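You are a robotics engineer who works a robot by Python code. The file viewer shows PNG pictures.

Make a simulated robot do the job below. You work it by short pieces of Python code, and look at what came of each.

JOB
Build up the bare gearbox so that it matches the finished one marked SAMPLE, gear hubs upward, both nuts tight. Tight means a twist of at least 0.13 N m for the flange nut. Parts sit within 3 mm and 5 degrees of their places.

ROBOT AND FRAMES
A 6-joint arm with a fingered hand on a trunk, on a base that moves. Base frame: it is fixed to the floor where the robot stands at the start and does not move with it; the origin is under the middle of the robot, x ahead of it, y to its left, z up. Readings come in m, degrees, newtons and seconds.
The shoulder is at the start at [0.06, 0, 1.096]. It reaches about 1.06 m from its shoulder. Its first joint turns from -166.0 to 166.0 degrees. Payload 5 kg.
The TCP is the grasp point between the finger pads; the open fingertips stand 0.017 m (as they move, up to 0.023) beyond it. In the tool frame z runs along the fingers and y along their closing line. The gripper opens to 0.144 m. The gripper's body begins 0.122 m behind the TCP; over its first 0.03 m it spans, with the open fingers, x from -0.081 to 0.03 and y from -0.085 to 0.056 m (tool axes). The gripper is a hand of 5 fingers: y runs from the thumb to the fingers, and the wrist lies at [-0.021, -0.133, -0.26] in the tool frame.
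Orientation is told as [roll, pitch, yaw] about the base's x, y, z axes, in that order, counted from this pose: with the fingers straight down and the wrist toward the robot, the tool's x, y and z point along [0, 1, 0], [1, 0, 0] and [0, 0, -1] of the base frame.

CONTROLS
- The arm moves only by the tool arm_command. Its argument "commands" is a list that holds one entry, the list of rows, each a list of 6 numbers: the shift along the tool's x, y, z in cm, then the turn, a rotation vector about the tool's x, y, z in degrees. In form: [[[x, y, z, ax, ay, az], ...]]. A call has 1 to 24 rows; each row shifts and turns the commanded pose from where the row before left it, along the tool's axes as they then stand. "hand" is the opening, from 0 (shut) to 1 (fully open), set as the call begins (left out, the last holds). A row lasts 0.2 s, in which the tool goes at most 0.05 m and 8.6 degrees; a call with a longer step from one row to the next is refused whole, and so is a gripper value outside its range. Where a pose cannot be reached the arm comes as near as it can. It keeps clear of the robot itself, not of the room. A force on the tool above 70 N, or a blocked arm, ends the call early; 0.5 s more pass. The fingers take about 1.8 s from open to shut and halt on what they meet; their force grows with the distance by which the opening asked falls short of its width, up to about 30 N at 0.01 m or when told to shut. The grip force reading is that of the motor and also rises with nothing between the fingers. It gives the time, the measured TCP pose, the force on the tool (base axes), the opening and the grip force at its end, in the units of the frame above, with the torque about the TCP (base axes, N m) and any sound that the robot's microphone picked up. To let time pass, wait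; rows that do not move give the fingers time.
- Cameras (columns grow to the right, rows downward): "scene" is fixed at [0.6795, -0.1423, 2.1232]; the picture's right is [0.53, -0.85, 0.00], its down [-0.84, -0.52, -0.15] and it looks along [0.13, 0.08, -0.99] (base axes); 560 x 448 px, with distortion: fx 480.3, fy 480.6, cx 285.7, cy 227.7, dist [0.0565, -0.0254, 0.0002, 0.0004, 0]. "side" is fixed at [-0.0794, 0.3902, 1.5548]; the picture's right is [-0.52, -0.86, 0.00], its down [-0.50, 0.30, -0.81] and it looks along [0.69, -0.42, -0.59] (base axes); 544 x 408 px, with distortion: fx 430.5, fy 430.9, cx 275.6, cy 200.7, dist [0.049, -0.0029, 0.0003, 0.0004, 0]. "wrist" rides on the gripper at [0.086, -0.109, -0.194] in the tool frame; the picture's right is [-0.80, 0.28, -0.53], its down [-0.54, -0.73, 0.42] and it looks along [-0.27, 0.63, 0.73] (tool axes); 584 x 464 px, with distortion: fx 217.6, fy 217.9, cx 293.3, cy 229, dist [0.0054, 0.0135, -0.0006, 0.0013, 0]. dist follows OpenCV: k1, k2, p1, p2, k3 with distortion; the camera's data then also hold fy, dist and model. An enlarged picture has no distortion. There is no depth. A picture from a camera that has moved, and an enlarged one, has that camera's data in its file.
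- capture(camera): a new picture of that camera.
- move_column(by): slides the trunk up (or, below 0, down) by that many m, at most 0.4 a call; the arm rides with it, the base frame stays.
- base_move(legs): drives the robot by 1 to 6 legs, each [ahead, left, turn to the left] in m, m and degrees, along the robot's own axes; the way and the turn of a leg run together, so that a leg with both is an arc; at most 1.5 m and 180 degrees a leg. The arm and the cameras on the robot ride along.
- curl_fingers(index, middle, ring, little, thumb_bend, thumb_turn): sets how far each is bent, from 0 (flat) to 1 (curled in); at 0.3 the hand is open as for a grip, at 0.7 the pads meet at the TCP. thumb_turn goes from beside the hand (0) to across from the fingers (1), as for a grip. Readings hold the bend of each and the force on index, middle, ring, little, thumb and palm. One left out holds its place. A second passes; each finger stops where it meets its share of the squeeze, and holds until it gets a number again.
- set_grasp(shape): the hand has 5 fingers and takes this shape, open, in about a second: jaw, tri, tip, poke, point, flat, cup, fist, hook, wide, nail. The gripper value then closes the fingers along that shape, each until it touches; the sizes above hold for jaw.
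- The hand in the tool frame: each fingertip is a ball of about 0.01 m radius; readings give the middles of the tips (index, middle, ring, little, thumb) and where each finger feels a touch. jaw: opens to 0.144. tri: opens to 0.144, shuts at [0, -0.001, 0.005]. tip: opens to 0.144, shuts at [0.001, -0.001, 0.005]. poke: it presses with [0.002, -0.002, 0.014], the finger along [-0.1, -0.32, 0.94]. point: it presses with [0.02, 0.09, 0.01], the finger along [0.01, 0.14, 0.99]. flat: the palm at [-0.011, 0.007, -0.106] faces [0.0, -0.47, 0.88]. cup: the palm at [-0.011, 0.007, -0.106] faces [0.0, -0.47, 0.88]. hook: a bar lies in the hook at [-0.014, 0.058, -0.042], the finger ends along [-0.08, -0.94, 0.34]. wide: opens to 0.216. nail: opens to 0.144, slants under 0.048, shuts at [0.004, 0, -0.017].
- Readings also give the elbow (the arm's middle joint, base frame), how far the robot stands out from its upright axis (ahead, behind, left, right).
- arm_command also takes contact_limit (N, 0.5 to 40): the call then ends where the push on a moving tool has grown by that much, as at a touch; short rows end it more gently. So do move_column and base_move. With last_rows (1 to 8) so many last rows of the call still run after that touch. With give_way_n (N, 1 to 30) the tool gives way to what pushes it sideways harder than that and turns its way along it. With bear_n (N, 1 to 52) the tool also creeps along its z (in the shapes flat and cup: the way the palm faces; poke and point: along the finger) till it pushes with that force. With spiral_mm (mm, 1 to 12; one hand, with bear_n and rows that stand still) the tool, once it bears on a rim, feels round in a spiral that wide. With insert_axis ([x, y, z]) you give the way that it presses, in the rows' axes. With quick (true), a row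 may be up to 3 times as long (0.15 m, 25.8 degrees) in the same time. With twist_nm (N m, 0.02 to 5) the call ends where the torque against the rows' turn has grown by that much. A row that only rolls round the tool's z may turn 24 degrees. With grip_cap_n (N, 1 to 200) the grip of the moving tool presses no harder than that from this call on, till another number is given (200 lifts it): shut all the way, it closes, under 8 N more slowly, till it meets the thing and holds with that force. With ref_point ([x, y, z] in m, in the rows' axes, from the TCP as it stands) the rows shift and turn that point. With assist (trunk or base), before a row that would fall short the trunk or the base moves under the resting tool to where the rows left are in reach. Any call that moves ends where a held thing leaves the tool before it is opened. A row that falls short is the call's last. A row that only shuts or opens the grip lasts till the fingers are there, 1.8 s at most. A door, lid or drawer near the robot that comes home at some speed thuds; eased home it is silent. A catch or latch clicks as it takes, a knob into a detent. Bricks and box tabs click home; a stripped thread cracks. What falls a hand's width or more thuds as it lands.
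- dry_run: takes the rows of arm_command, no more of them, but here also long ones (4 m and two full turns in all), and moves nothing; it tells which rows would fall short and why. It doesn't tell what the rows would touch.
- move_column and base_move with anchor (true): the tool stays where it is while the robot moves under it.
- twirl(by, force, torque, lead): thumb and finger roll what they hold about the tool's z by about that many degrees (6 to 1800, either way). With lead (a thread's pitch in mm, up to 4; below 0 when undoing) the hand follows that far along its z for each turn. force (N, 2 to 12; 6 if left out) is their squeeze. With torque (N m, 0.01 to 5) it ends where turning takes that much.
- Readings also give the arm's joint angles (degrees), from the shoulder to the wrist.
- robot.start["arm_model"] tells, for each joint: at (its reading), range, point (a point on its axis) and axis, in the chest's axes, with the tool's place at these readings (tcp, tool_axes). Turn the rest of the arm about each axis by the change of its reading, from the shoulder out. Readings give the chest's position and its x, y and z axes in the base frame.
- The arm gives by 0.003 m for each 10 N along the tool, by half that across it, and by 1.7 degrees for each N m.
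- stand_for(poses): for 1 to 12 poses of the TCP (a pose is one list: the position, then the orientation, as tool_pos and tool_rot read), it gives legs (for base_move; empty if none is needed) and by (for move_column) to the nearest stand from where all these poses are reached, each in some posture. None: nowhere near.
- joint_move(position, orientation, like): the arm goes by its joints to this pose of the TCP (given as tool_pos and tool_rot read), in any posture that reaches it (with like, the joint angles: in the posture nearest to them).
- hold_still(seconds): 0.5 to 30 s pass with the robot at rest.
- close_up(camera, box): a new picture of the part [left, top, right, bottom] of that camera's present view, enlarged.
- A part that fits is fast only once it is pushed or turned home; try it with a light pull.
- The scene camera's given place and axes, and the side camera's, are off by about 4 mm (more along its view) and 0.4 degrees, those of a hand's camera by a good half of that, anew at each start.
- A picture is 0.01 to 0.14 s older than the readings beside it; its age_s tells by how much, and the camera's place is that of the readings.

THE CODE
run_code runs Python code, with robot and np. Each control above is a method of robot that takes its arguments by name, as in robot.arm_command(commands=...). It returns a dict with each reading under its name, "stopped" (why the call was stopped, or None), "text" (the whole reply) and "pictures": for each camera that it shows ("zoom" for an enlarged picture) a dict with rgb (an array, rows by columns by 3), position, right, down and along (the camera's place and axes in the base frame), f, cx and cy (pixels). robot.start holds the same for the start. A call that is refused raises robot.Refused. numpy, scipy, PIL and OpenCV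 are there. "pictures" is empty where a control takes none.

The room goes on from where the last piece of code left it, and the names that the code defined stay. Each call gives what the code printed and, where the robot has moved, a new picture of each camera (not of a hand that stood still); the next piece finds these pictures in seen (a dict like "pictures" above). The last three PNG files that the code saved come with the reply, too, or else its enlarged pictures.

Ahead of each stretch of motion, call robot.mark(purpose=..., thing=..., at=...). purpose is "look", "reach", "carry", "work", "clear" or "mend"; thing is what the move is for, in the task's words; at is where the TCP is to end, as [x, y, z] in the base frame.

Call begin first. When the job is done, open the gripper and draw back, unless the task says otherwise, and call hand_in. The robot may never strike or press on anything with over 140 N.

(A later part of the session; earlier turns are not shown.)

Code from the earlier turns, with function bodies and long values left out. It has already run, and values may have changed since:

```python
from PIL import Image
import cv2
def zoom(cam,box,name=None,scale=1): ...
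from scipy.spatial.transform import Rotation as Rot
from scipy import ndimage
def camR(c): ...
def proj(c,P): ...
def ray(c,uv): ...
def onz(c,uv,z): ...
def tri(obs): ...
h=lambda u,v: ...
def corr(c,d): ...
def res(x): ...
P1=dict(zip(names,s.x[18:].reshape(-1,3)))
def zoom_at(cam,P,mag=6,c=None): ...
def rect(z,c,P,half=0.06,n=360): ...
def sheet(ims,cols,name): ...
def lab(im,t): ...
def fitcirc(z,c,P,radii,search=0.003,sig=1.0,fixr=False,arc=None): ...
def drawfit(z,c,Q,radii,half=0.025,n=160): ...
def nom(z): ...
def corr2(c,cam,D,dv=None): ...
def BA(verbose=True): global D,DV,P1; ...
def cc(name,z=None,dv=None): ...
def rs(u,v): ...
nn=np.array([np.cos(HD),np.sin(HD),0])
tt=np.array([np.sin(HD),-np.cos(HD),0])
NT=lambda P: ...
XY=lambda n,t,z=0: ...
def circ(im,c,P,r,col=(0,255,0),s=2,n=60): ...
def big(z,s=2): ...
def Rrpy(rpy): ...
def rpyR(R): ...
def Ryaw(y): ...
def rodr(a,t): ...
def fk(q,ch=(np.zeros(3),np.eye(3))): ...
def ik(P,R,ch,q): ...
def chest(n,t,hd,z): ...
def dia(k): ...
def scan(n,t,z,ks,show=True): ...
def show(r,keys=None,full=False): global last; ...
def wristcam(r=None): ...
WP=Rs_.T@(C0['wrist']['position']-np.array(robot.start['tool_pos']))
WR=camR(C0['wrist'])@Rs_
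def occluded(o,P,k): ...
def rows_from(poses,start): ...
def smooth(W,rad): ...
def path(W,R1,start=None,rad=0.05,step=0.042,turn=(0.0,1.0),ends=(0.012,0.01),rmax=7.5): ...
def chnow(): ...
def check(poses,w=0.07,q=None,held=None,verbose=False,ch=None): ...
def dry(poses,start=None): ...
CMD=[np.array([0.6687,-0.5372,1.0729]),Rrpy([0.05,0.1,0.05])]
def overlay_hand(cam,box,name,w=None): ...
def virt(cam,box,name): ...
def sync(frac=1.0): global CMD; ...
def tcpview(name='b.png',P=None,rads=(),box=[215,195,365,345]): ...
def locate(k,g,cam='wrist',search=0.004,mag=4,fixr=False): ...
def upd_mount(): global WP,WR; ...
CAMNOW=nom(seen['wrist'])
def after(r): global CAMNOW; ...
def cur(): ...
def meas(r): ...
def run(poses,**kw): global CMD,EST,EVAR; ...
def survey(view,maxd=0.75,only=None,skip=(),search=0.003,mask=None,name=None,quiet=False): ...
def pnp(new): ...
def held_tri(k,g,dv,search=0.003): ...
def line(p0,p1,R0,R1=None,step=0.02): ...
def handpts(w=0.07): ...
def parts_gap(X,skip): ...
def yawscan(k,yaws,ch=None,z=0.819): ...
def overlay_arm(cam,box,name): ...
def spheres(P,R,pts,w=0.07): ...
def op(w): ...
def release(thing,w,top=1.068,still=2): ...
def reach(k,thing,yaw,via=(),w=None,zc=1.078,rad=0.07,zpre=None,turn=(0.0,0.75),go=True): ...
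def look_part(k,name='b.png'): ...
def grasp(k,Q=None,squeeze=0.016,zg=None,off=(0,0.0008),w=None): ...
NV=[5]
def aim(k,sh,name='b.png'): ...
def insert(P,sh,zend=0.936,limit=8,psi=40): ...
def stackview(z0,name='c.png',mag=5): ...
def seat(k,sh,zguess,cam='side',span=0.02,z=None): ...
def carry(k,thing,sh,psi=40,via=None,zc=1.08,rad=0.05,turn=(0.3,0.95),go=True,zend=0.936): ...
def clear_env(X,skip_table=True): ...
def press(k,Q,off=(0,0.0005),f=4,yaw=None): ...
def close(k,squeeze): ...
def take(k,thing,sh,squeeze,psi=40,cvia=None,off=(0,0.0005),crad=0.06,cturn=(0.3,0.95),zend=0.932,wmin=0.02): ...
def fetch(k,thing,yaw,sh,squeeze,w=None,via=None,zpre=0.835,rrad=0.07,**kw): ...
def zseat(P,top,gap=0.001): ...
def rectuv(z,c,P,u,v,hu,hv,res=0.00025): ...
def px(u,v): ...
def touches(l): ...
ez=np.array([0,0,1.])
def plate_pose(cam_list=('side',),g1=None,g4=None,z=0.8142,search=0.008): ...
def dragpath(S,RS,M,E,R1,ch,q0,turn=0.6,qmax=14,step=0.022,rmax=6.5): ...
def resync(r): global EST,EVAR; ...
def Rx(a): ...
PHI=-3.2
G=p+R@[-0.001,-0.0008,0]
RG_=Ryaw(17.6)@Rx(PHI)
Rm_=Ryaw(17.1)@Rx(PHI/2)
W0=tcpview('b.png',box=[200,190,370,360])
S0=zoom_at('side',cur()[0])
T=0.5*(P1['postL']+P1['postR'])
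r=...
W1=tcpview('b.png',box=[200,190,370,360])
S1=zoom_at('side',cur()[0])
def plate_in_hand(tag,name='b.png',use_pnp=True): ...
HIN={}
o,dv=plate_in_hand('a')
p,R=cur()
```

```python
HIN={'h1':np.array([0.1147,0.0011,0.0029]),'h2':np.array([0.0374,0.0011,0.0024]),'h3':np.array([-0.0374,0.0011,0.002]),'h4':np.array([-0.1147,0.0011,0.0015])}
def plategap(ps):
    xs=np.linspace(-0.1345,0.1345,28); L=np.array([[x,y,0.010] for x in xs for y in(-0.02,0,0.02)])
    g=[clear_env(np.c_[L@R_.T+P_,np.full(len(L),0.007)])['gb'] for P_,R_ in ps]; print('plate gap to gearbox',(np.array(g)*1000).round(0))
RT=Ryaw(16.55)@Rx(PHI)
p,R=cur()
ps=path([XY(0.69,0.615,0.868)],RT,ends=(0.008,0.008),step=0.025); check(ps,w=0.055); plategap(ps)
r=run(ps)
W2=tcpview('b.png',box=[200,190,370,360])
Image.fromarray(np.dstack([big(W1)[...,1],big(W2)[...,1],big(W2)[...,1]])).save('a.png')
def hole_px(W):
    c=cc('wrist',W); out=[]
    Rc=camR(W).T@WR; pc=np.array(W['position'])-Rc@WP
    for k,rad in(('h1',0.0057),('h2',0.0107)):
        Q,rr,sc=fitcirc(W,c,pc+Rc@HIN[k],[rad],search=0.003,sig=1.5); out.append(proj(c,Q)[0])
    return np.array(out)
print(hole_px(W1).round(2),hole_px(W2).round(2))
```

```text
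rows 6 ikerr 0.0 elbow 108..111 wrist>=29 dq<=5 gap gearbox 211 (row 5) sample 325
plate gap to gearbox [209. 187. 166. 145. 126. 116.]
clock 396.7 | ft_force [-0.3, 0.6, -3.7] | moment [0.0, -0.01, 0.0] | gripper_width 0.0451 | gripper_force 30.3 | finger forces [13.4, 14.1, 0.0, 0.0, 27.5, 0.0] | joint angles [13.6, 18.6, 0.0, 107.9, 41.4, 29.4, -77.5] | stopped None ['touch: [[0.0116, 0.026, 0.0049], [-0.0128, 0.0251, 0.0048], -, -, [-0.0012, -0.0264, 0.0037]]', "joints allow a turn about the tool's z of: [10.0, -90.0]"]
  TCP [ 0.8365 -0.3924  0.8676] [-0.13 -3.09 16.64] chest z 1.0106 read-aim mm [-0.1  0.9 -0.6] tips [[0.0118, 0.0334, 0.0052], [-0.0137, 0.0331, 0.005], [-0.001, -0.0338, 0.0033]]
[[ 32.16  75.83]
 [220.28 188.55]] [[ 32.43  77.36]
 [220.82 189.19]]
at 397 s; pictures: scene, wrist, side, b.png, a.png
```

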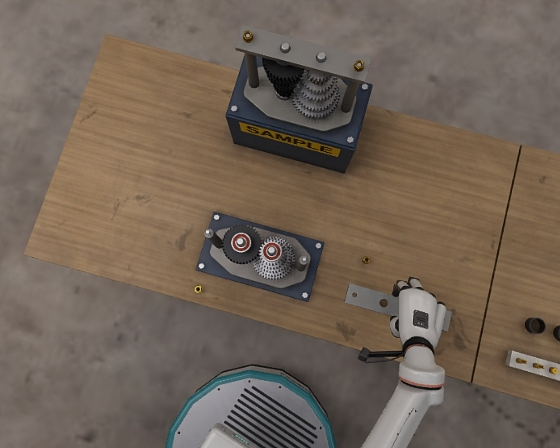

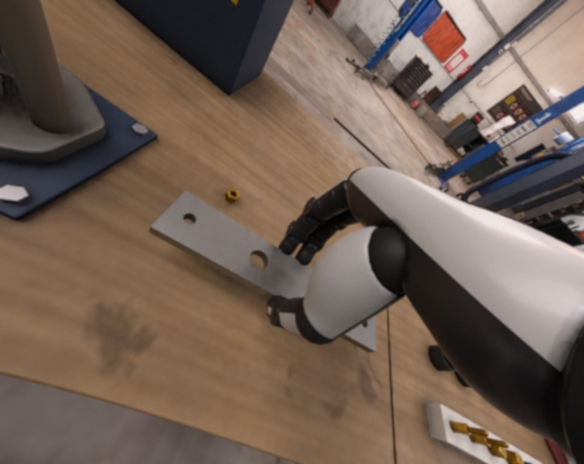

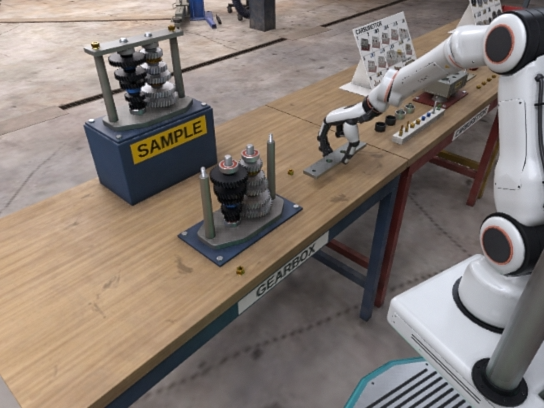

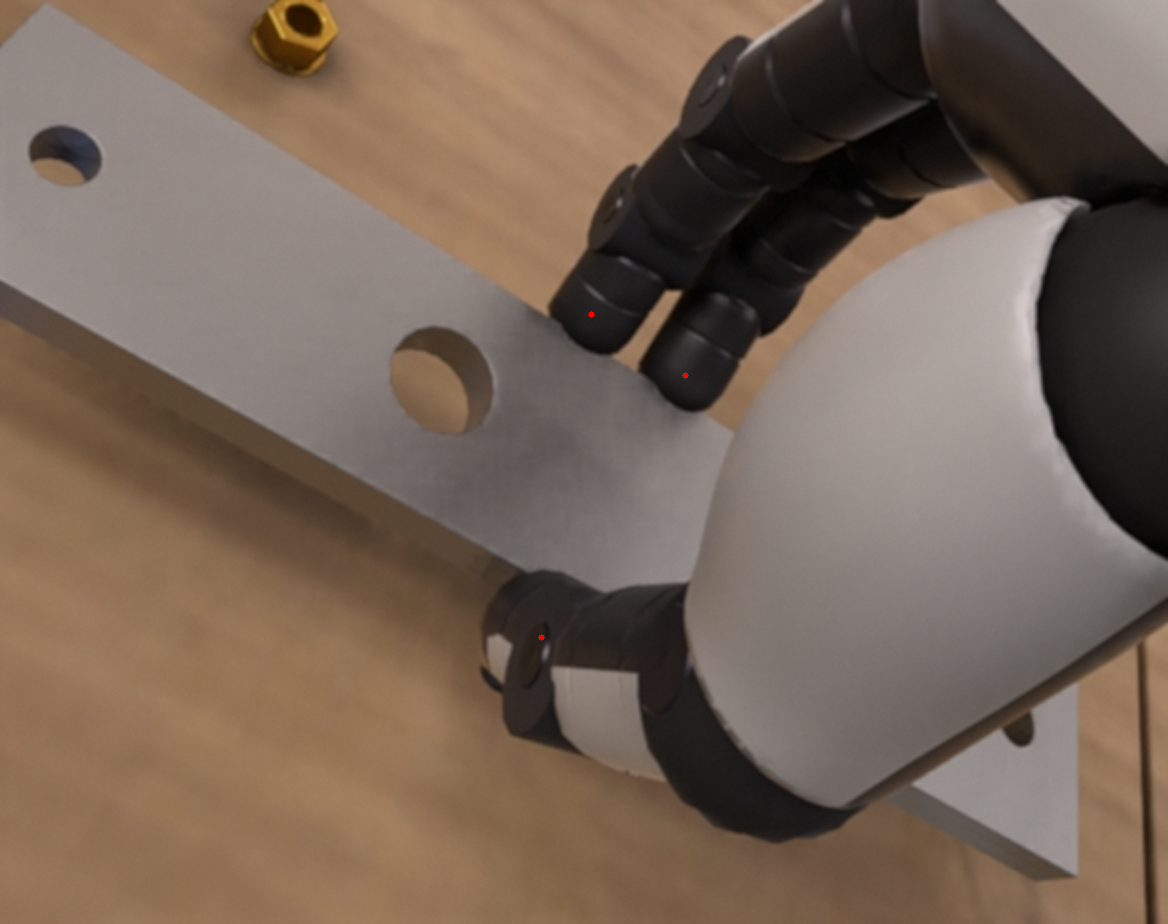

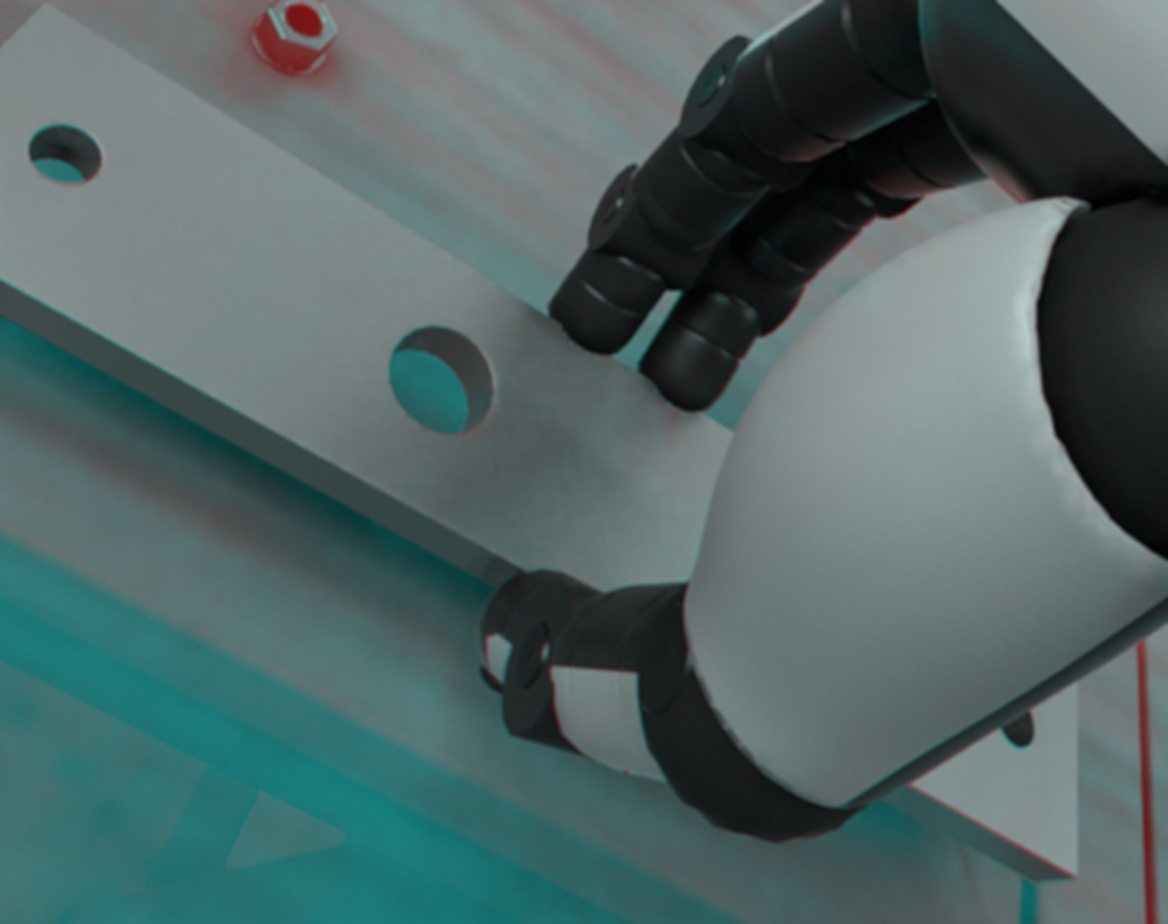

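```python
T=0.25*(P1['postL']+P1['postR']+P1['shL']+P1['shR']); A=np.r_[T[:2],1.0515]-RT@[0,0.0011,0.0022]
ps=path([XY(0.715,0.565,1.078),np.r_[A[:2],1.078],A],RT,rad=0.07,ends=(0.01,0.005),step=0.04); check(ps,w=0.055); plategap(ps)
dr=robot.dry_run(commands=[rows_from(ps,CMD)])['text']; print(dr)
if dr.startswith('every'):
    r=run(ps)
    W3=zoom('wrist',[200,190,370,360]); print(hole_px(W3).round(2))
    o,dv=plate_in_hand('b'); p,R=cur()
    for k,tk in(('h1','postL'),('h2','shL')):
        for cams in(('wrist','side'),('scene','side'),('wrist','side','scene')):
            Q,e=tri([o[k,c][:2] for c in cams]); print(k,cams,((NT(Q)-NT(P1[tk]))*1000).round(1),np.round(e,4),'tool',(R.T@(Q-p)*1000).round(1))
    Image.fromarray(big(zoom_at('side',np.r_[T[:2],1.04],mag=4.5))).save('c.png')
```

```text
rows 16 ikerr 0.0 elbow 94..107 wrist>=31 dq<=7 gap gearbox 26 (row 15) sample 228
plate gap to gearbox [111. 103.  94.  85.  75.  56.  35.  27.  27.  27.  27.  27.  27.  23.  13.   3.]
every row is in reach
fingertips at the last pose, as now bent (base frame): [[0.79, 0.004, 1.05], [0.797, -0.02, 1.05], [0.76, -0.054, 1.146], [0.762, -0.071, 1.153], [0.729, -0.027, 1.047]]
clock 401.1 | ft_force [0.1, 0.1, -4.0] | moment [-0.02, 0.01, -0.01] | gripper_width 0.0452 | gripper_force 29.6 | finger forces [13.2, 14.0, 0.0, 0.0, 27.3, 0.0] | joint angles [-31.7, 6.1, 0.0, 96.6, -27.5, 45.1, 12.6] | stopped None ['touch: [[0.0114, 0.0259, 0.0049], [-0.0123, 0.0263, 0.005], -, -, [-0.0006, -0.0263, 0.0044]]', "joints allow a turn about the tool's z of: [110.0, -120.0]"]
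  TCP [ 0.7612 -0.0161  1.0538] [ 0.14 -3.42 16.46] chest z 1.0113 read-aim mm [-0.6  0.5  0.2] tips [[0.0118, 0.0334, 0.0052], [-0.0137, 0.0331, 0.005], [-0.001, -0.0338, 0.0033]]
[[ 32.1   78.  ]
 [220.81 189.52]]
  pnp n=4 [-0.5 -0.5 -0.4] [ 0.02 -0.09 -0.02] res [4.3 0.3 0.6 0.6]
h1  wrist 3.3 side 4.8 scene 4.2
h2  wrist 2.7 side 3.3 scene 1.5
h3  side 2.0 scene 1.5
h4  side 5.1 scene 4.0
h1 ('wrist', 'side') [-1.6  0.6 19.2] [0.0001 0.0001] tool [113.5  -0.3   1.9]
h1 ('scene', 'side') [-1.3  0.8 19.1] [0.0001 0.0001] tool [113.3  -0.1   2.1]
h1 ('wrist', 'side', 'scene') [-1.4  0.8 19. ] [0.0002 0.0001 0.0001] tool [113.4  -0.2   2.1]
h2 ('wrist', 'side') [-1.8  0.3 22.1] [0.0001 0.0001] tool [36.4 -0.3  1.4]
h2 ('scene', 'side') [-1.4  0.5 21.9] [0.0001 0.0001] tool [36.3  0.2  1.6]
h2 ('wrist', 'side', 'scene') [-1.5  0.5 21.8] [0.0003 0.0001 0.0002] tool [36.3  0.1  1.7]
at 401 s; pictures: scene, wrist, side, b.png, c.png
```

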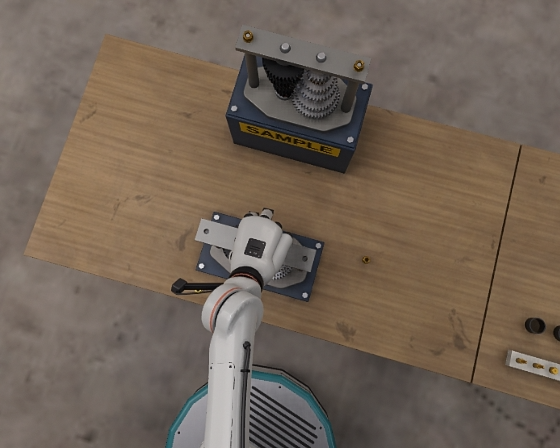

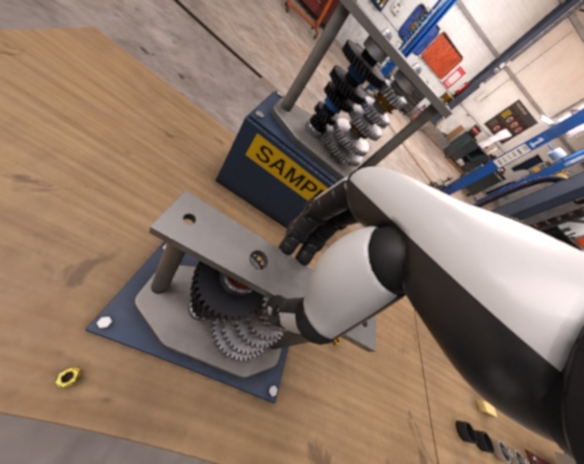

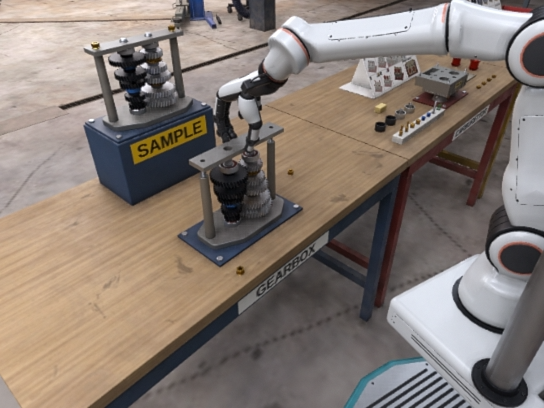

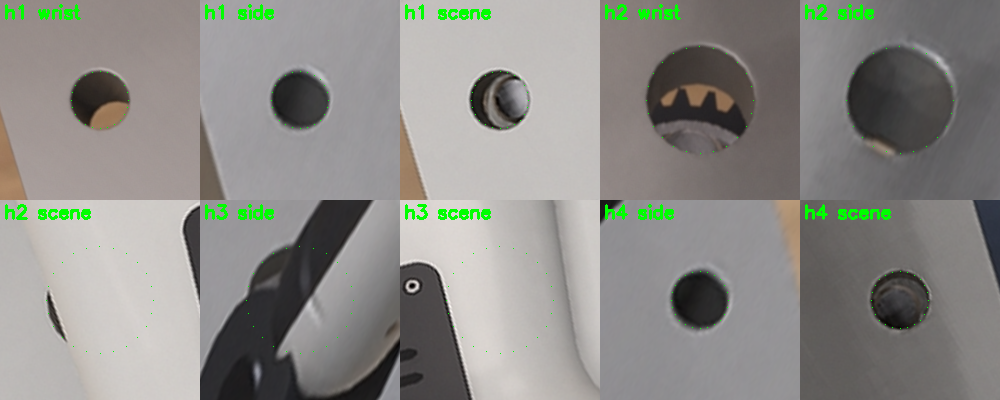

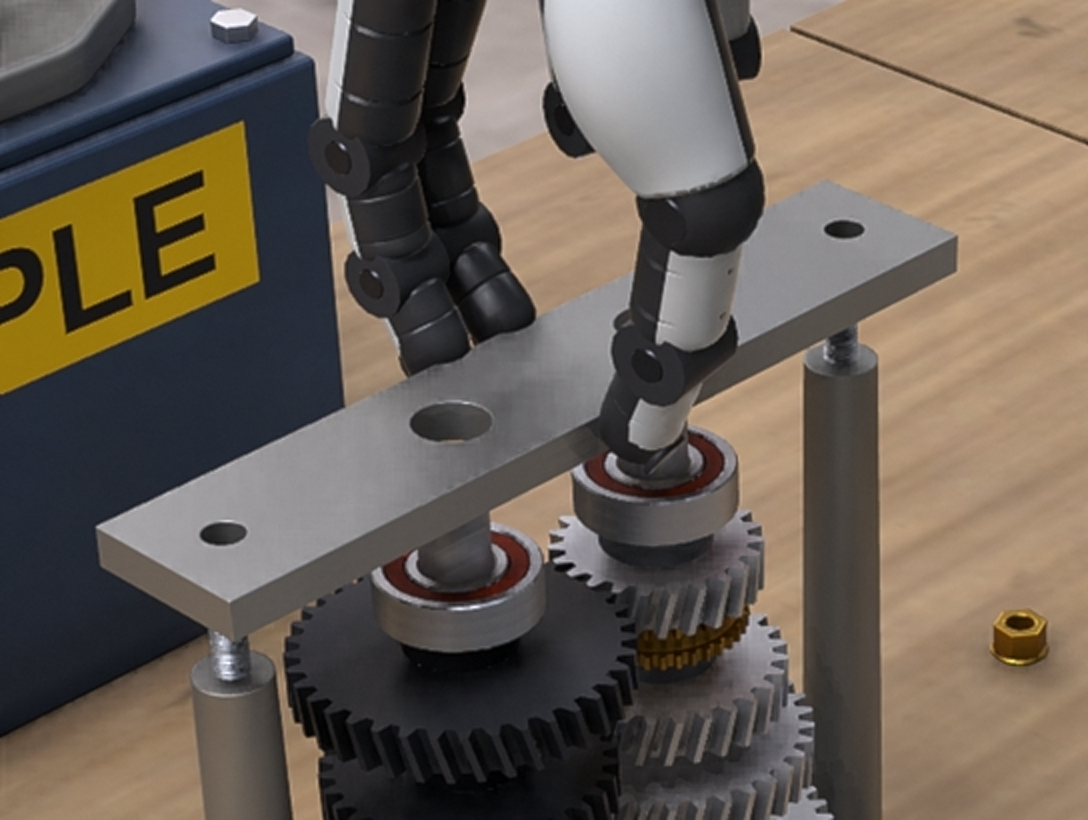

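```python
Q1,e1=tri([o['h1',c][:2] for c in('scene','side')]); Q4,e4=tri([o['h4',c][:2] for c in('scene','side')])
d1=NT(Q1)-NT(P1['postL']); d4=NT(Q4)-NT(P1['postR']); print((d1*1000).round(1),(d4*1000).round(1),e4)
dyaw=np.degrees((d1[0]-d4[0])/0.2296); print('yaw fix',dyaw)   # left hole too far ahead: turn left
p,R=cur(); sh=-0.5*(d1+d4); A=p+sh[0]*nn+sh[1]*tt; Rn=Rot.from_euler('z',dyaw,degrees=True).as_matrix()@R
ztop=0.5*(Q1[2]+Q4[2]); zend=p[2]-(ztop-1.0215); print(A,ztop,zend)
if abs(dyaw)<1.5 and np.abs(sh[:2]).max()<0.004 and abs(d1[2]-d4[2])<0.003:
    z1=p[2]-0.003
    ps=[(np.r_[A[:2],z1],Rn)]+line(np.r_[A[:2],z1],np.r_[A[:2],zend],Rn,step=0.003)
    r=run(ps,contact_limit=7)
    Image.fromarray(big(zoom_at('side',np.r_[T[:2],1.03],mag=4.5))).save('c.png')
    W4=zoom('wrist',[200,190,370,360],'b.png',2)
```

```text
[-1.3  0.8 19.1] [-0.6  0.8 19.3] [np.float64(2.4875903907221955e-05), np.float64(2.487590390733398e-05)]
yaw fix -0.1741341964798915
[ 0.7619 -0.015   1.0538] 1.0520950058552314 1.0232026447893445
clock 403.5 | ft_force [-0.5, -1.1, -0.8] | moment [-0.02, 0.02, 0.04] | gripper_width 0.0453 | gripper_force 30.4 | finger forces [13.2, 14.3, 0.0, 0.0, 28.2, 0.0] | joint angles [-31.7, 7.1, 0.0, 99.6, -27.8, 40.6, 15.8] | stopped None ['touch: [[0.0125, 0.0256, 0.0048], [-0.0129, 0.0252, 0.0048], -, -, [-0.0006, -0.0251, 0.0047]]', "joints allow a turn about the tool's z of: [110.0, -120.0]"]
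  TCP [ 0.7617 -0.0152  1.0237] [ 0.16 -3.43 16.37] chest z 1.0114 read-aim mm [-0.3 -0.3  1. ] tips [[0.0118, 0.0334, 0.0052], [-0.0137, 0.0331, 0.005], [-0.001, -0.0338, 0.0033]]
at 404 s; pictures: scene, wrist, side, c.png, b.png
```

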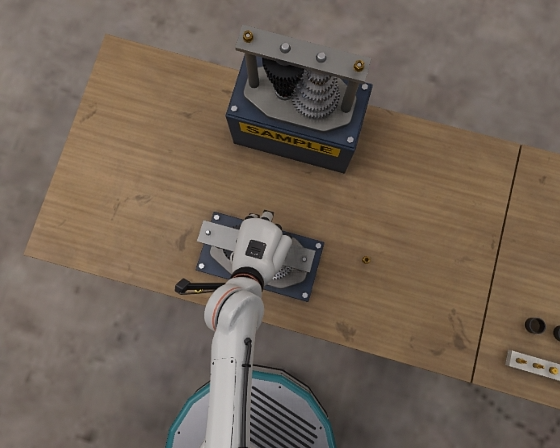

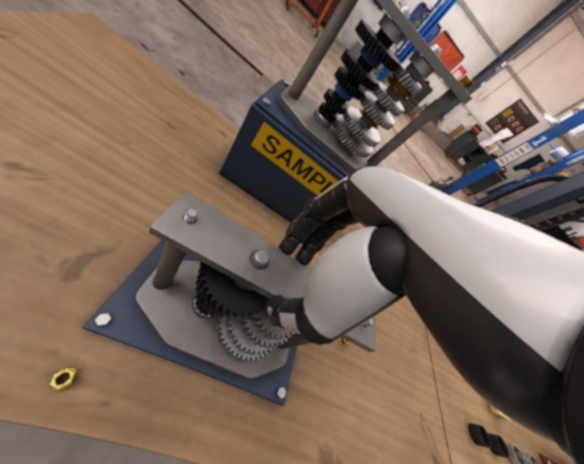

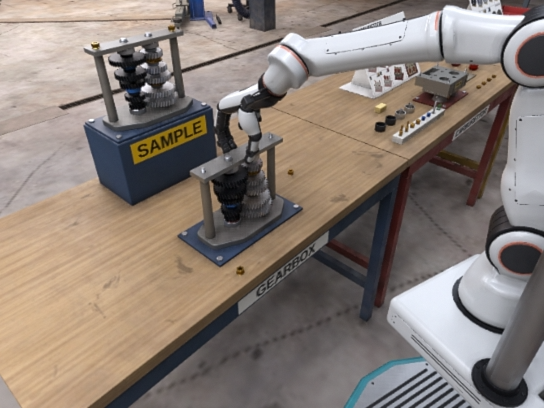

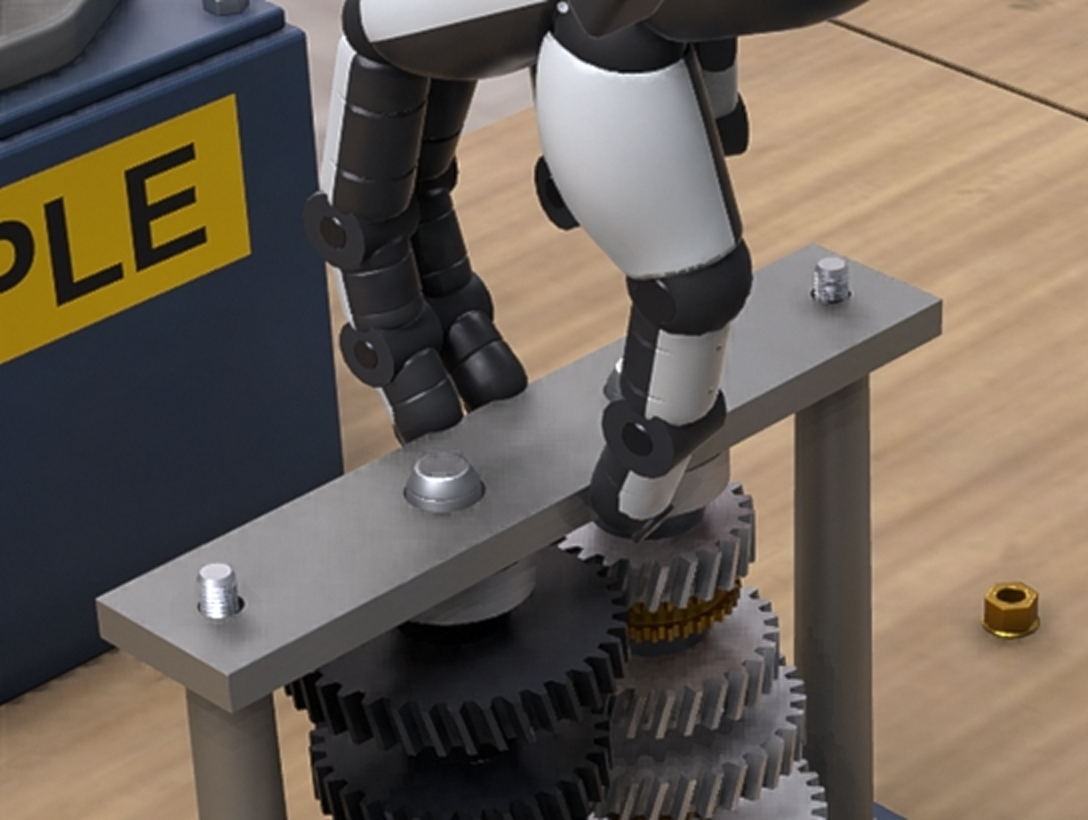

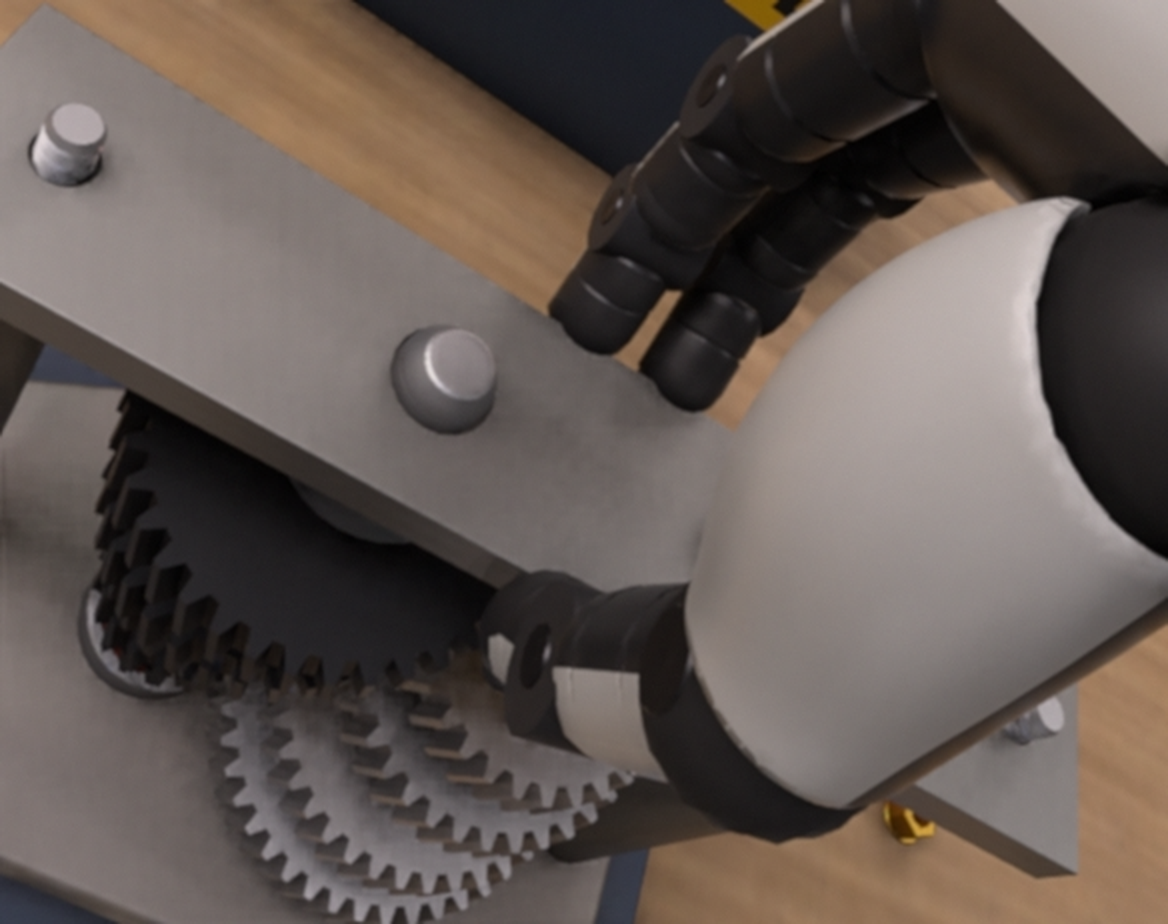

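```python
p,R=cur(); robot.mark(purpose='clear',thing='top plate',at=[float(p[0]),float(p[1]),1.07])
r=run([(p-[0,0,0.0005],R)]*2+path([np.r_[p[:2],1.07]],Ryaw(16.5),start=(p,R),ends=(0.01,0.02),turn=(0.4,1)),hand=op(0.070))
zz=zoom_at('side',np.r_[T[:2],1.02],mag=4.5); Image.fromarray(big(zz)).save('c.png')
# the plate's top corners, seen from two cameras
zs=zoom_at('scene',np.r_[T[:2],1.02],mag=4); Image.fromarray(big(zs)).save('a.png')
im=big(zz); c=cc('side',zz)
for zt,col in((1.0213,(0,255,0)),):
    for a in(-1,1):
        for b in(-1,1):
            u=proj(c,np.r_[T[:2],zt]+a*0.1345*tt+b*0.026*nn)[0]*2+.5; cv2.circle(im,(int(u[0]),int(u[1])),2,col,-1)
Image.fromarray(im).save('c.png')
```

```text
clock 406.9 | ft_force [0.1, 0.3, -0.4] | moment [0.0, -0.01, -0.04] | gripper_width 0.0714 | gripper_force 0.1 | finger forces [0.0, 0.0, 0.1, 0.0, 0.0, 0.1] | joint angles [-31.5, 8.5, 0.0, 90.5, -26.9, 53.3, 7.1] | stopped None ["joints allow a turn about the tool's z of: [90.0, -110.0]"]
  TCP [ 0.7618 -0.0148  1.0689] [-0.04  0.05 16.47] chest z 1.0113 read-aim mm [ 0.2  0.8 -2.4] tips [[0.012, 0.0456, 0.0054], [-0.013, 0.0461, 0.0055], [0.0, -0.0468, 0.0043]]
at 407 s; pictures: scene, wrist, side, a.png, c.png
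```

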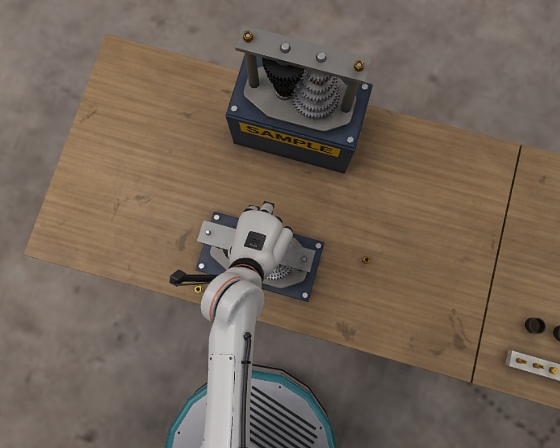

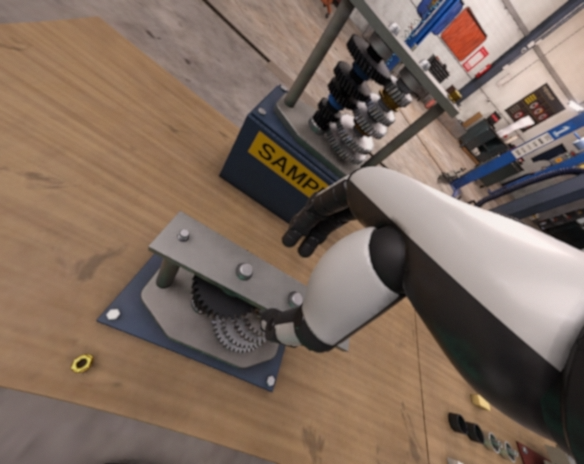

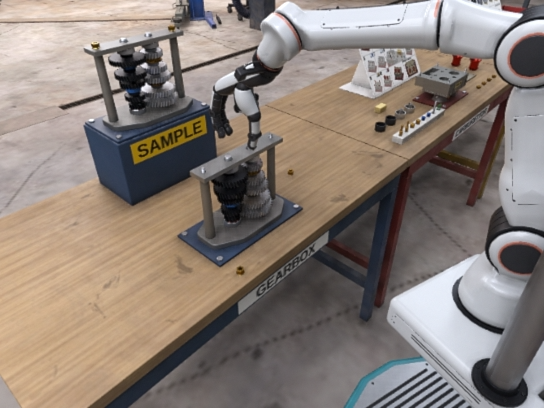

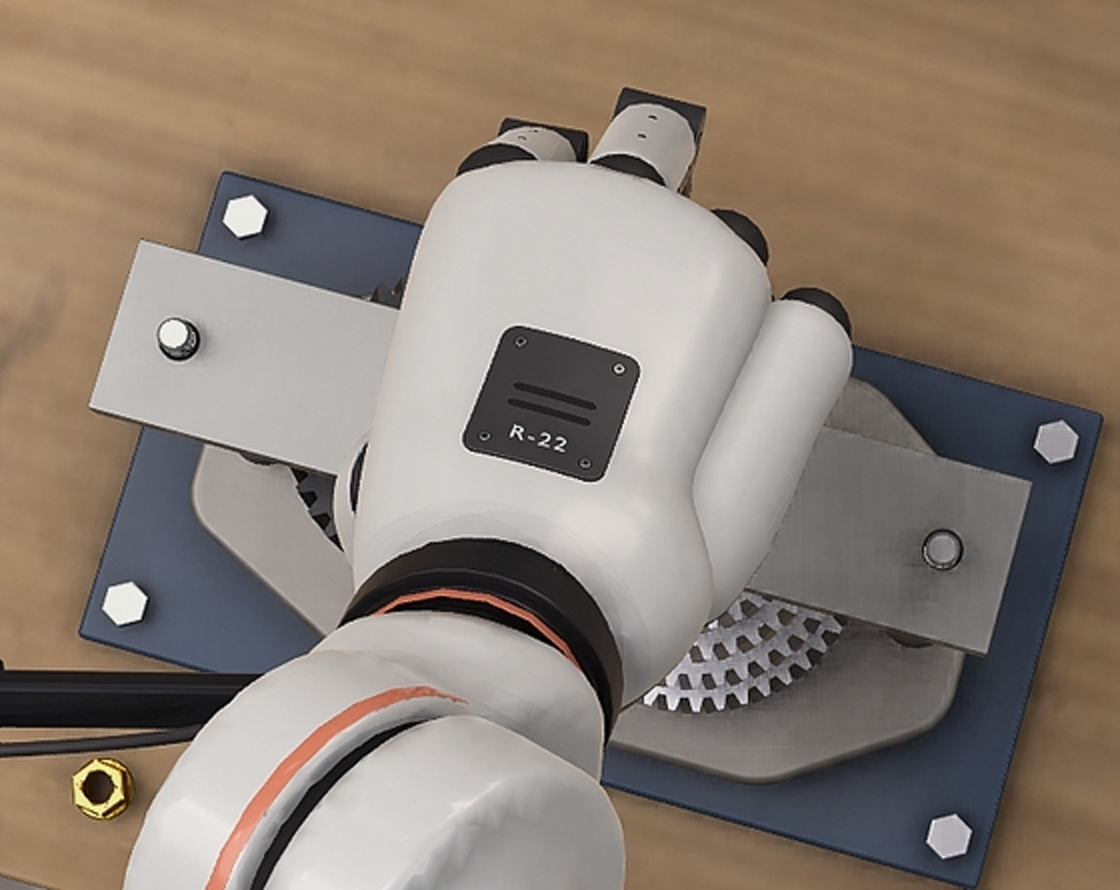

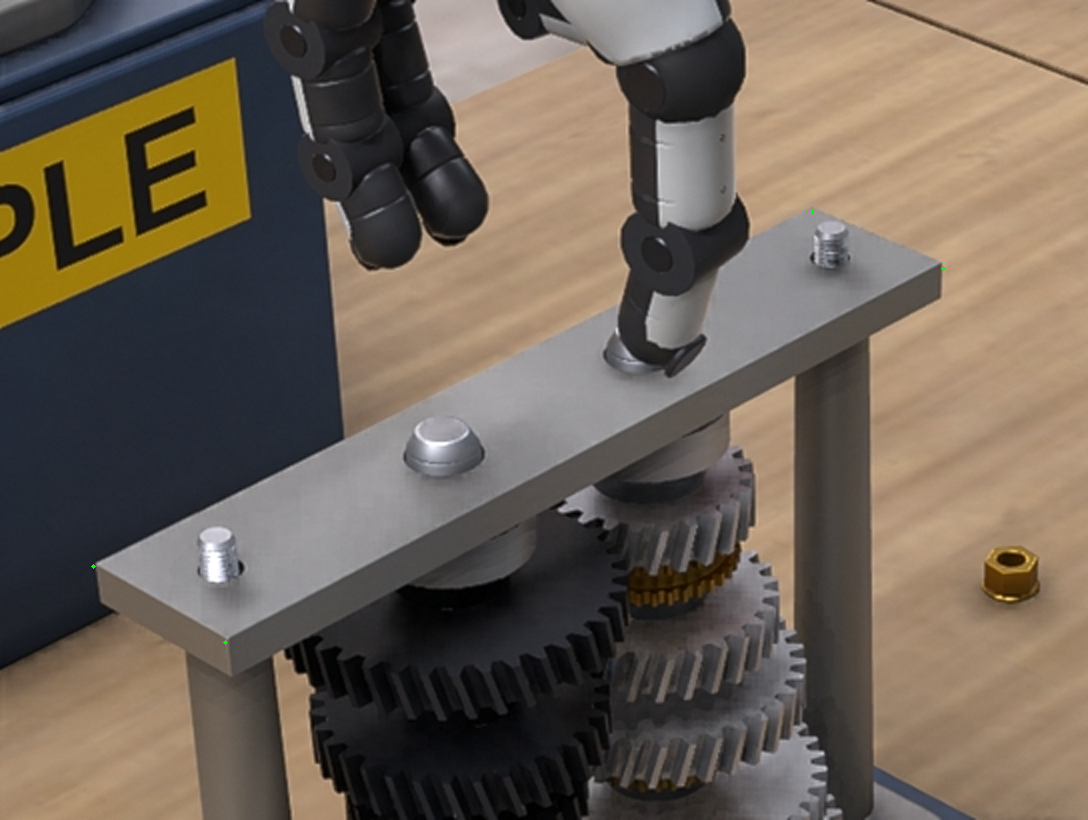

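```python
def fithex(z,c,P,af=0.0168,search=0.002):
    img=cv2.GaussianBlur(np.sqrt(z['rgb'].astype(np.float32)+4),(0,0),1.0); gx=cv2.Sobel(img,cv2.CV_32F,1,0); gy=cv2.Sobel(img,cv2.CV_32F,0,1)
    s_=np.linspace(-0.42,0.42,9)
    def sc(a,af):
        t=0
        for i in range(6):
            b=np.radians(a+60*i); n_=np.array([np.cos(b),np.sin(b),0]); e=np.array([-n_[1],n_[0],0])
            Q=P+af/2*n_+np.outer(s_*af*0.577,e); uv=proj(c,Q); d=proj(c,Q+1e-4*e)-uv; d/=np.linalg.norm(d,axis=1)[:,None]
            g=sum((ndimage.map_coordinates(gx[...,j],uv.T[::-1],order=1)*d[:,1]-ndimage.map_coordinates(gy[...,j],uv.T[::-1],order=1)*d[:,0])**2 for j in range(3))
            t+=np.mean((g+.5)**.25)
        return t/6
    best=max((sc(a,f),a,f) for a in np.arange(0,60,1.0) for f in np.arange(af-0.0015,af+0.0016,0.00025))
    return best
def drawhex(z,c,P,a,af,half=0.016,n=400):
    im=rect(z,c,P,half,n).copy()
    for i in range(6):
        b=np.radians(a+30+60*i); v=af/2/0.866*np.array([np.cos(b),np.sin(b)]); cv2.circle(im,(int(n/2-v[1]/half*n/2),int(n/2-v[0]/half*n/2)),2,(0,255,0),-1)
    return im
ims=[]; HEX={}
for k in('N1','N2'):
    for cam in('scene','side','wrist'):
        if cam=='wrist' and k=='N2': ims.append(np.zeros((400,400,3),np.uint8)); continue
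        Q,rr,sc,im,z,c=locate(k,P1[k],cam=cam,search=0.003); b=fithex(z,c,Q); print(k,cam,((Q-P1[k])*1000).round(1),np.round(rr,4),round(sc,1),'flat normal',b[1],'AF',round(b[2],4),round(b[0],1)); HEX[k,cam]=b
        ims.append(drawhex(z,c,Q,b[1],b[2]))
sheet(ims,3,'a.png')
yawscan('N1',[-20,0,10,20,30,40,50,60,70,80],z=0.80); yawscan('N2',[-60,-40,-20,0,10,20,30,40,50,60],z=0.80)
```

```text
N1 scene [-0.1  0.1  0. ] [0.0056] 5.9 flat normal 9.0 AF 0.0158 4.9
N1 side [ 0. -0.  0.] [0.0051] 4.1 flat normal 8.0 AF 0.0173 3.4
N1 wrist [1.  0.4 0. ] [0.0055] 4.6 flat normal 9.0 AF 0.0161 4.1
N2 scene [0. 0. 0.] [0.0054] 4.6 flat normal 39.0 AF 0.0166 3.5
N2 side [-0.2  0.1  0. ] [0.0049] 4.9 flat normal 37.0 AF 0.0171 3.1
N1 az 47 
   yaw  -20: elbow 109 w  59 q5  -65 q7   98 gearbox  40 sample 358 parts 379
   yaw    0: elbow 117 w  42 q5  -69 q7   92 gearbox  40 sample 351 parts 380
   yaw   10: elbow 120 w  33 q5  -70 q7   89 gearbox  44 sample 347 parts 377
   yaw   20: elbow 122 w  23 q5  -70 q7   83 gearbox  38 sample 344 parts 377
   yaw   30: elbow 123 w  14 q5  -66 q7   74 gearbox  31 sample 344 parts 379
   yaw   40: elbow 123 w   6 q5  -40 q7   42 gearbox  28 sample 345 parts 382
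   yaw   50: elbow 123 w   7 q5   40 q7  -49 gearbox  28 sample 343 parts 383
   yaw   60: elbow 121 w  15 q5   57 q7  -80 gearbox  32 sample 338 parts 384
   yaw   70: elbow 118 w  24 q5   56 q7  -93 gearbox  33 sample 334 parts 382
   yaw   80: elbow 115 w  33 q5   51 q7 -103 gearbox  32 sample 333 parts 380
N2 az 6 
   yaw  -60: elbow  79 w  66 q5  -62 q7   82 gearbox -11 sample 142 parts 347
   yaw  -40: elbow  89 w  46 q5  -60 q7   75 gearbox  10 sample 190 parts 353
   yaw  -20: elbow  95 w  28 q5  -51 q7   58 gearbox  13 sample 206 parts 346
   yaw    0: elbow  96 w  16 q5  -15 q7   10 gearbox  21 sample 191 parts 345
   yaw   10: elbow  95 w  17 q5   13 q7  -27 gearbox  43 sample 186 parts 352
   yaw   20: elbow  93 w  23 q5   30 q7  -56 gearbox  68 sample 183 parts 364
   yaw   30: elbow  90 w  31 q5   35 q7  -74 gearbox  93 sample 179 parts 381
   yaw   40: elbow  86 w  40 q5   35 q7  -87 gearbox 117 sample 174 parts 400
   yaw   50: elbow  81 w  50 q5   32 q7  -98 gearbox 134 sample 172 parts 421
   yaw   60: elbow  75 w  60 q5   28 q7 -107 gearbox 129 sample 172 parts 415
at 407 s; pictures: a.png
```

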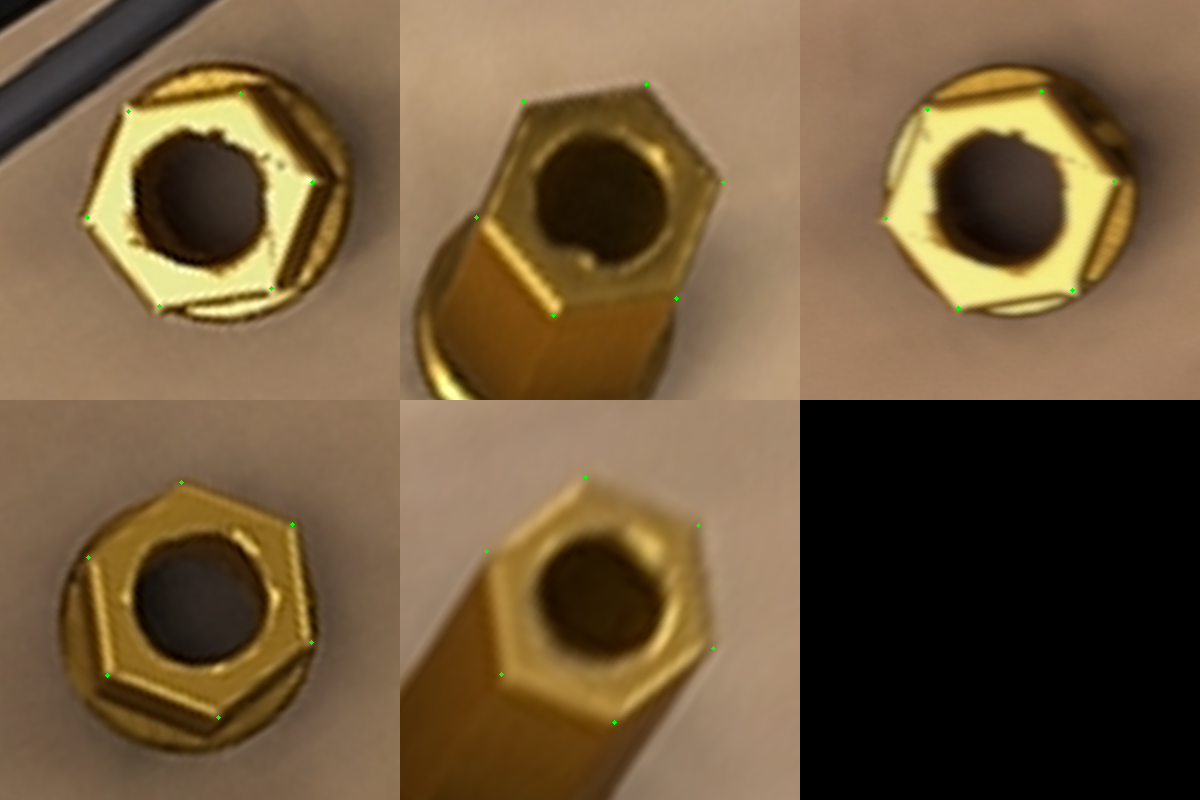

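```python
_ce=clear_env
def clear_env(X,skip_table=True):
    out=_ce(X); N=np.c_[X[:,:3]@nn,X[:,:3]@tt,X[:,2]]
    d=np.maximum(np.array([0.70,0.0975,1.009])-N,N-np.array([0.754,0.367,1.022]))
    out['gb']=min(out['gb'],(np.linalg.norm(np.maximum(d,0),axis=1)+np.minimum(d.max(1),0)-X[:,3]).min()); return out
B=P1['N1']; print(NT(B))
ps=path([XY(0.66,0.175,1.085),XY(0.575,0.105,1.02),XY(0.582,0.097,0.90),np.r_[B[:2],0.832]],Ryaw(9),rad=0.06,ends=(0.015,0.006),turn=(0.1,0.8))
check(ps,w=0.06,verbose=True)
robot.mark(purpose='reach',thing='flange nut',at=[float(B[0]),float(B[1]),0.80])
r=robot.set_grasp(shape='nail'); show(r); print(r['fingertips'],r['bend'])
dr=robot.dry_run(commands=[rows_from(ps,CMD)])['text']; print(dr)
```

```text
[0.5948 0.0967 0.8143]
[0.711 0.218 1.073] [-0.  0. 16.] [-33.   7.   0.  92. -28.  54.   9.] [  0.  92.  54.   2.  25. 244.]
[0.685 0.196 1.077] [-0.  0. 16.] [-37.   4.   0.  95. -31.  55.  14.] [  0.  95.  55.   5.  26. 270.]
[0.655 0.171 1.073] [-0.  0. 15.] [-41.   1.   0.  99. -36.  56.  21.] [  0.  99.  56.   7.  29. 296.]
[0.627 0.148 1.059] [-0.  0. 14.] [-46.  -1.   0. 103. -40.  56.  29.] [  0. 103.  56.   8.  34. 319.]
[0.602 0.127 1.039] [-0.  0. 13.] [-50.  -2.   0. 107. -44.  56.  37.] [  0. 107.  56.   9.  44. 339.]
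[0.584 0.111 1.008] [-0.  0. 12.] [-54.  -2.   0. 111. -48.  55.  46.] [  0. 111.  55.   9.  41. 353.]
[0.578 0.102 0.971] [-0.  0. 10.] [-55.   0.   0. 114. -51.  52.  54.] [  0. 114.  52.   8.  40. 357.]
[0.581 0.099 0.932] [-0.  0.  9.] [-56.   4.   0. 116. -54.  48.  62.] [  0. 116.  48.   8.  48. 356.]
[0.585 0.098 0.894] [0. 0. 9.] [-56.   7.   0. 118. -58.  43.  69.] [  0. 118.  43.   7.  46. 352.]
[0.589 0.097 0.863] [0. 0. 9.] [-55.  10.   0. 119. -61.  40.  75.] [  0. 119.  40.   6.  43. 347.]
[0.593 0.097 0.843] [0. 0. 9.] [-55.  13.   0. 119. -64.  38.  79.] [  0. 119.  38.   4.  41. 343.]
[0.595 0.097 0.832] [0. 0. 9.] [-55.  14.   0. 119. -65.  37.  82.] [  0. 119.  37.   2.  39. 341.]
rows 12 ikerr 0.0 elbow 92..119 wrist>=37 dq<=9 gap gearbox 25 (row 0) sample 244
clock 407.8 | ft_force [-0.5, 0.1, 0.1] | moment [0.02, 0.01, 0.04] | gripper_width 0.1363 | gripper_force 0.1 | finger forces [0.0, 0.0, 0.1, 0.0, 0.0, 0.1] | joint angles [-31.4, 8.4, 0.0, 90.5, -26.9, 53.4, 7.0] | stopped None []
[[0.0002, 0.0799, 0.0041], [-0.0127, -0.0055, -0.0638], [-0.0349, -0.01, -0.0788], [-0.0516, -0.0107, -0.088], [-0.0006, -0.0835, 0.0026]] [0.31, 0.92, 0.95, 0.96, 0.33, 0.97]
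every row is in reach
fingertips at the last pose, as now bent (base frame): [[0.677, 0.088, 0.828], [0.594, 0.062, 0.897], [0.593, 0.04, 0.91], [0.595, 0.024, 0.919], [0.516, 0.063, 0.828]]
at 408 s; pictures: scene, wrist, side
```

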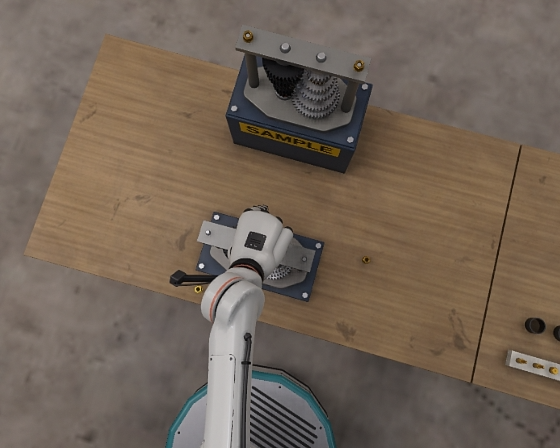

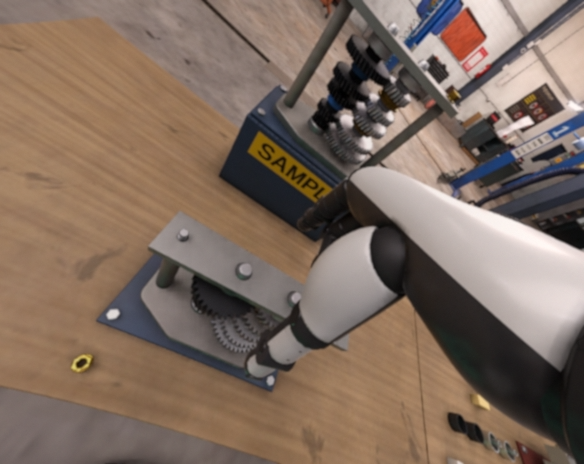

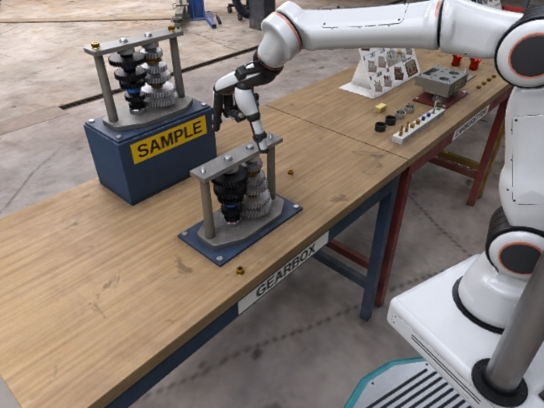

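```python
r=run(ps,hand=op(0.031)); print(r['fingertips'],r['bend'])
Q=look_part('N1','b.png'); Image.fromarray(big(zoom_at('side',B+[0,0,0.02]))).save('c.png')
```

```text
clock 413.4 | ft_force [0.3, 0.0, 0.1] | moment [0.0, -0.01, -0.02] | gripper_width 0.0306 | gripper_force 0.1 | finger forces [0.0, 0.0, 0.0, 0.0, 0.0, 0.0] | joint angles [-55.1, 14.3, 0.0, 118.6, -64.9, 37.3, 81.1] | stopped None ["joints allow a turn about the tool's z of: [180.0, -20.0]"]
  TCP [0.5979 0.0764 0.8326] [-0.27 -0.04  8.89] chest z 1.0113 read-aim mm [ 0.2 -0.4  0.7] tips [[0.004, 0.0264, -0.0162], [-0.0119, -0.0058, -0.0674], [0.0028, -0.0267, -0.0164]]
[[0.004, 0.0264, -0.0162], [-0.0119, -0.0058, -0.0674], [-0.0349, -0.01, -0.0788], [-0.0517, -0.0114, -0.0881], [0.0028, -0.0267, -0.0164]] [0.71, 0.93, 0.95, 0.96, 0.48, 1.0]
  part N1 seen at [0.5991 0.0773 0.8143] off map [1.3 0.5] radii [0.005] score 2.5 | in tool (cam) [ 0.8  0.8 18.4] (est) [ 0.5 -0.2 18.3]
at 413 s; pictures: scene, wrist, side, b.png, c.png
```

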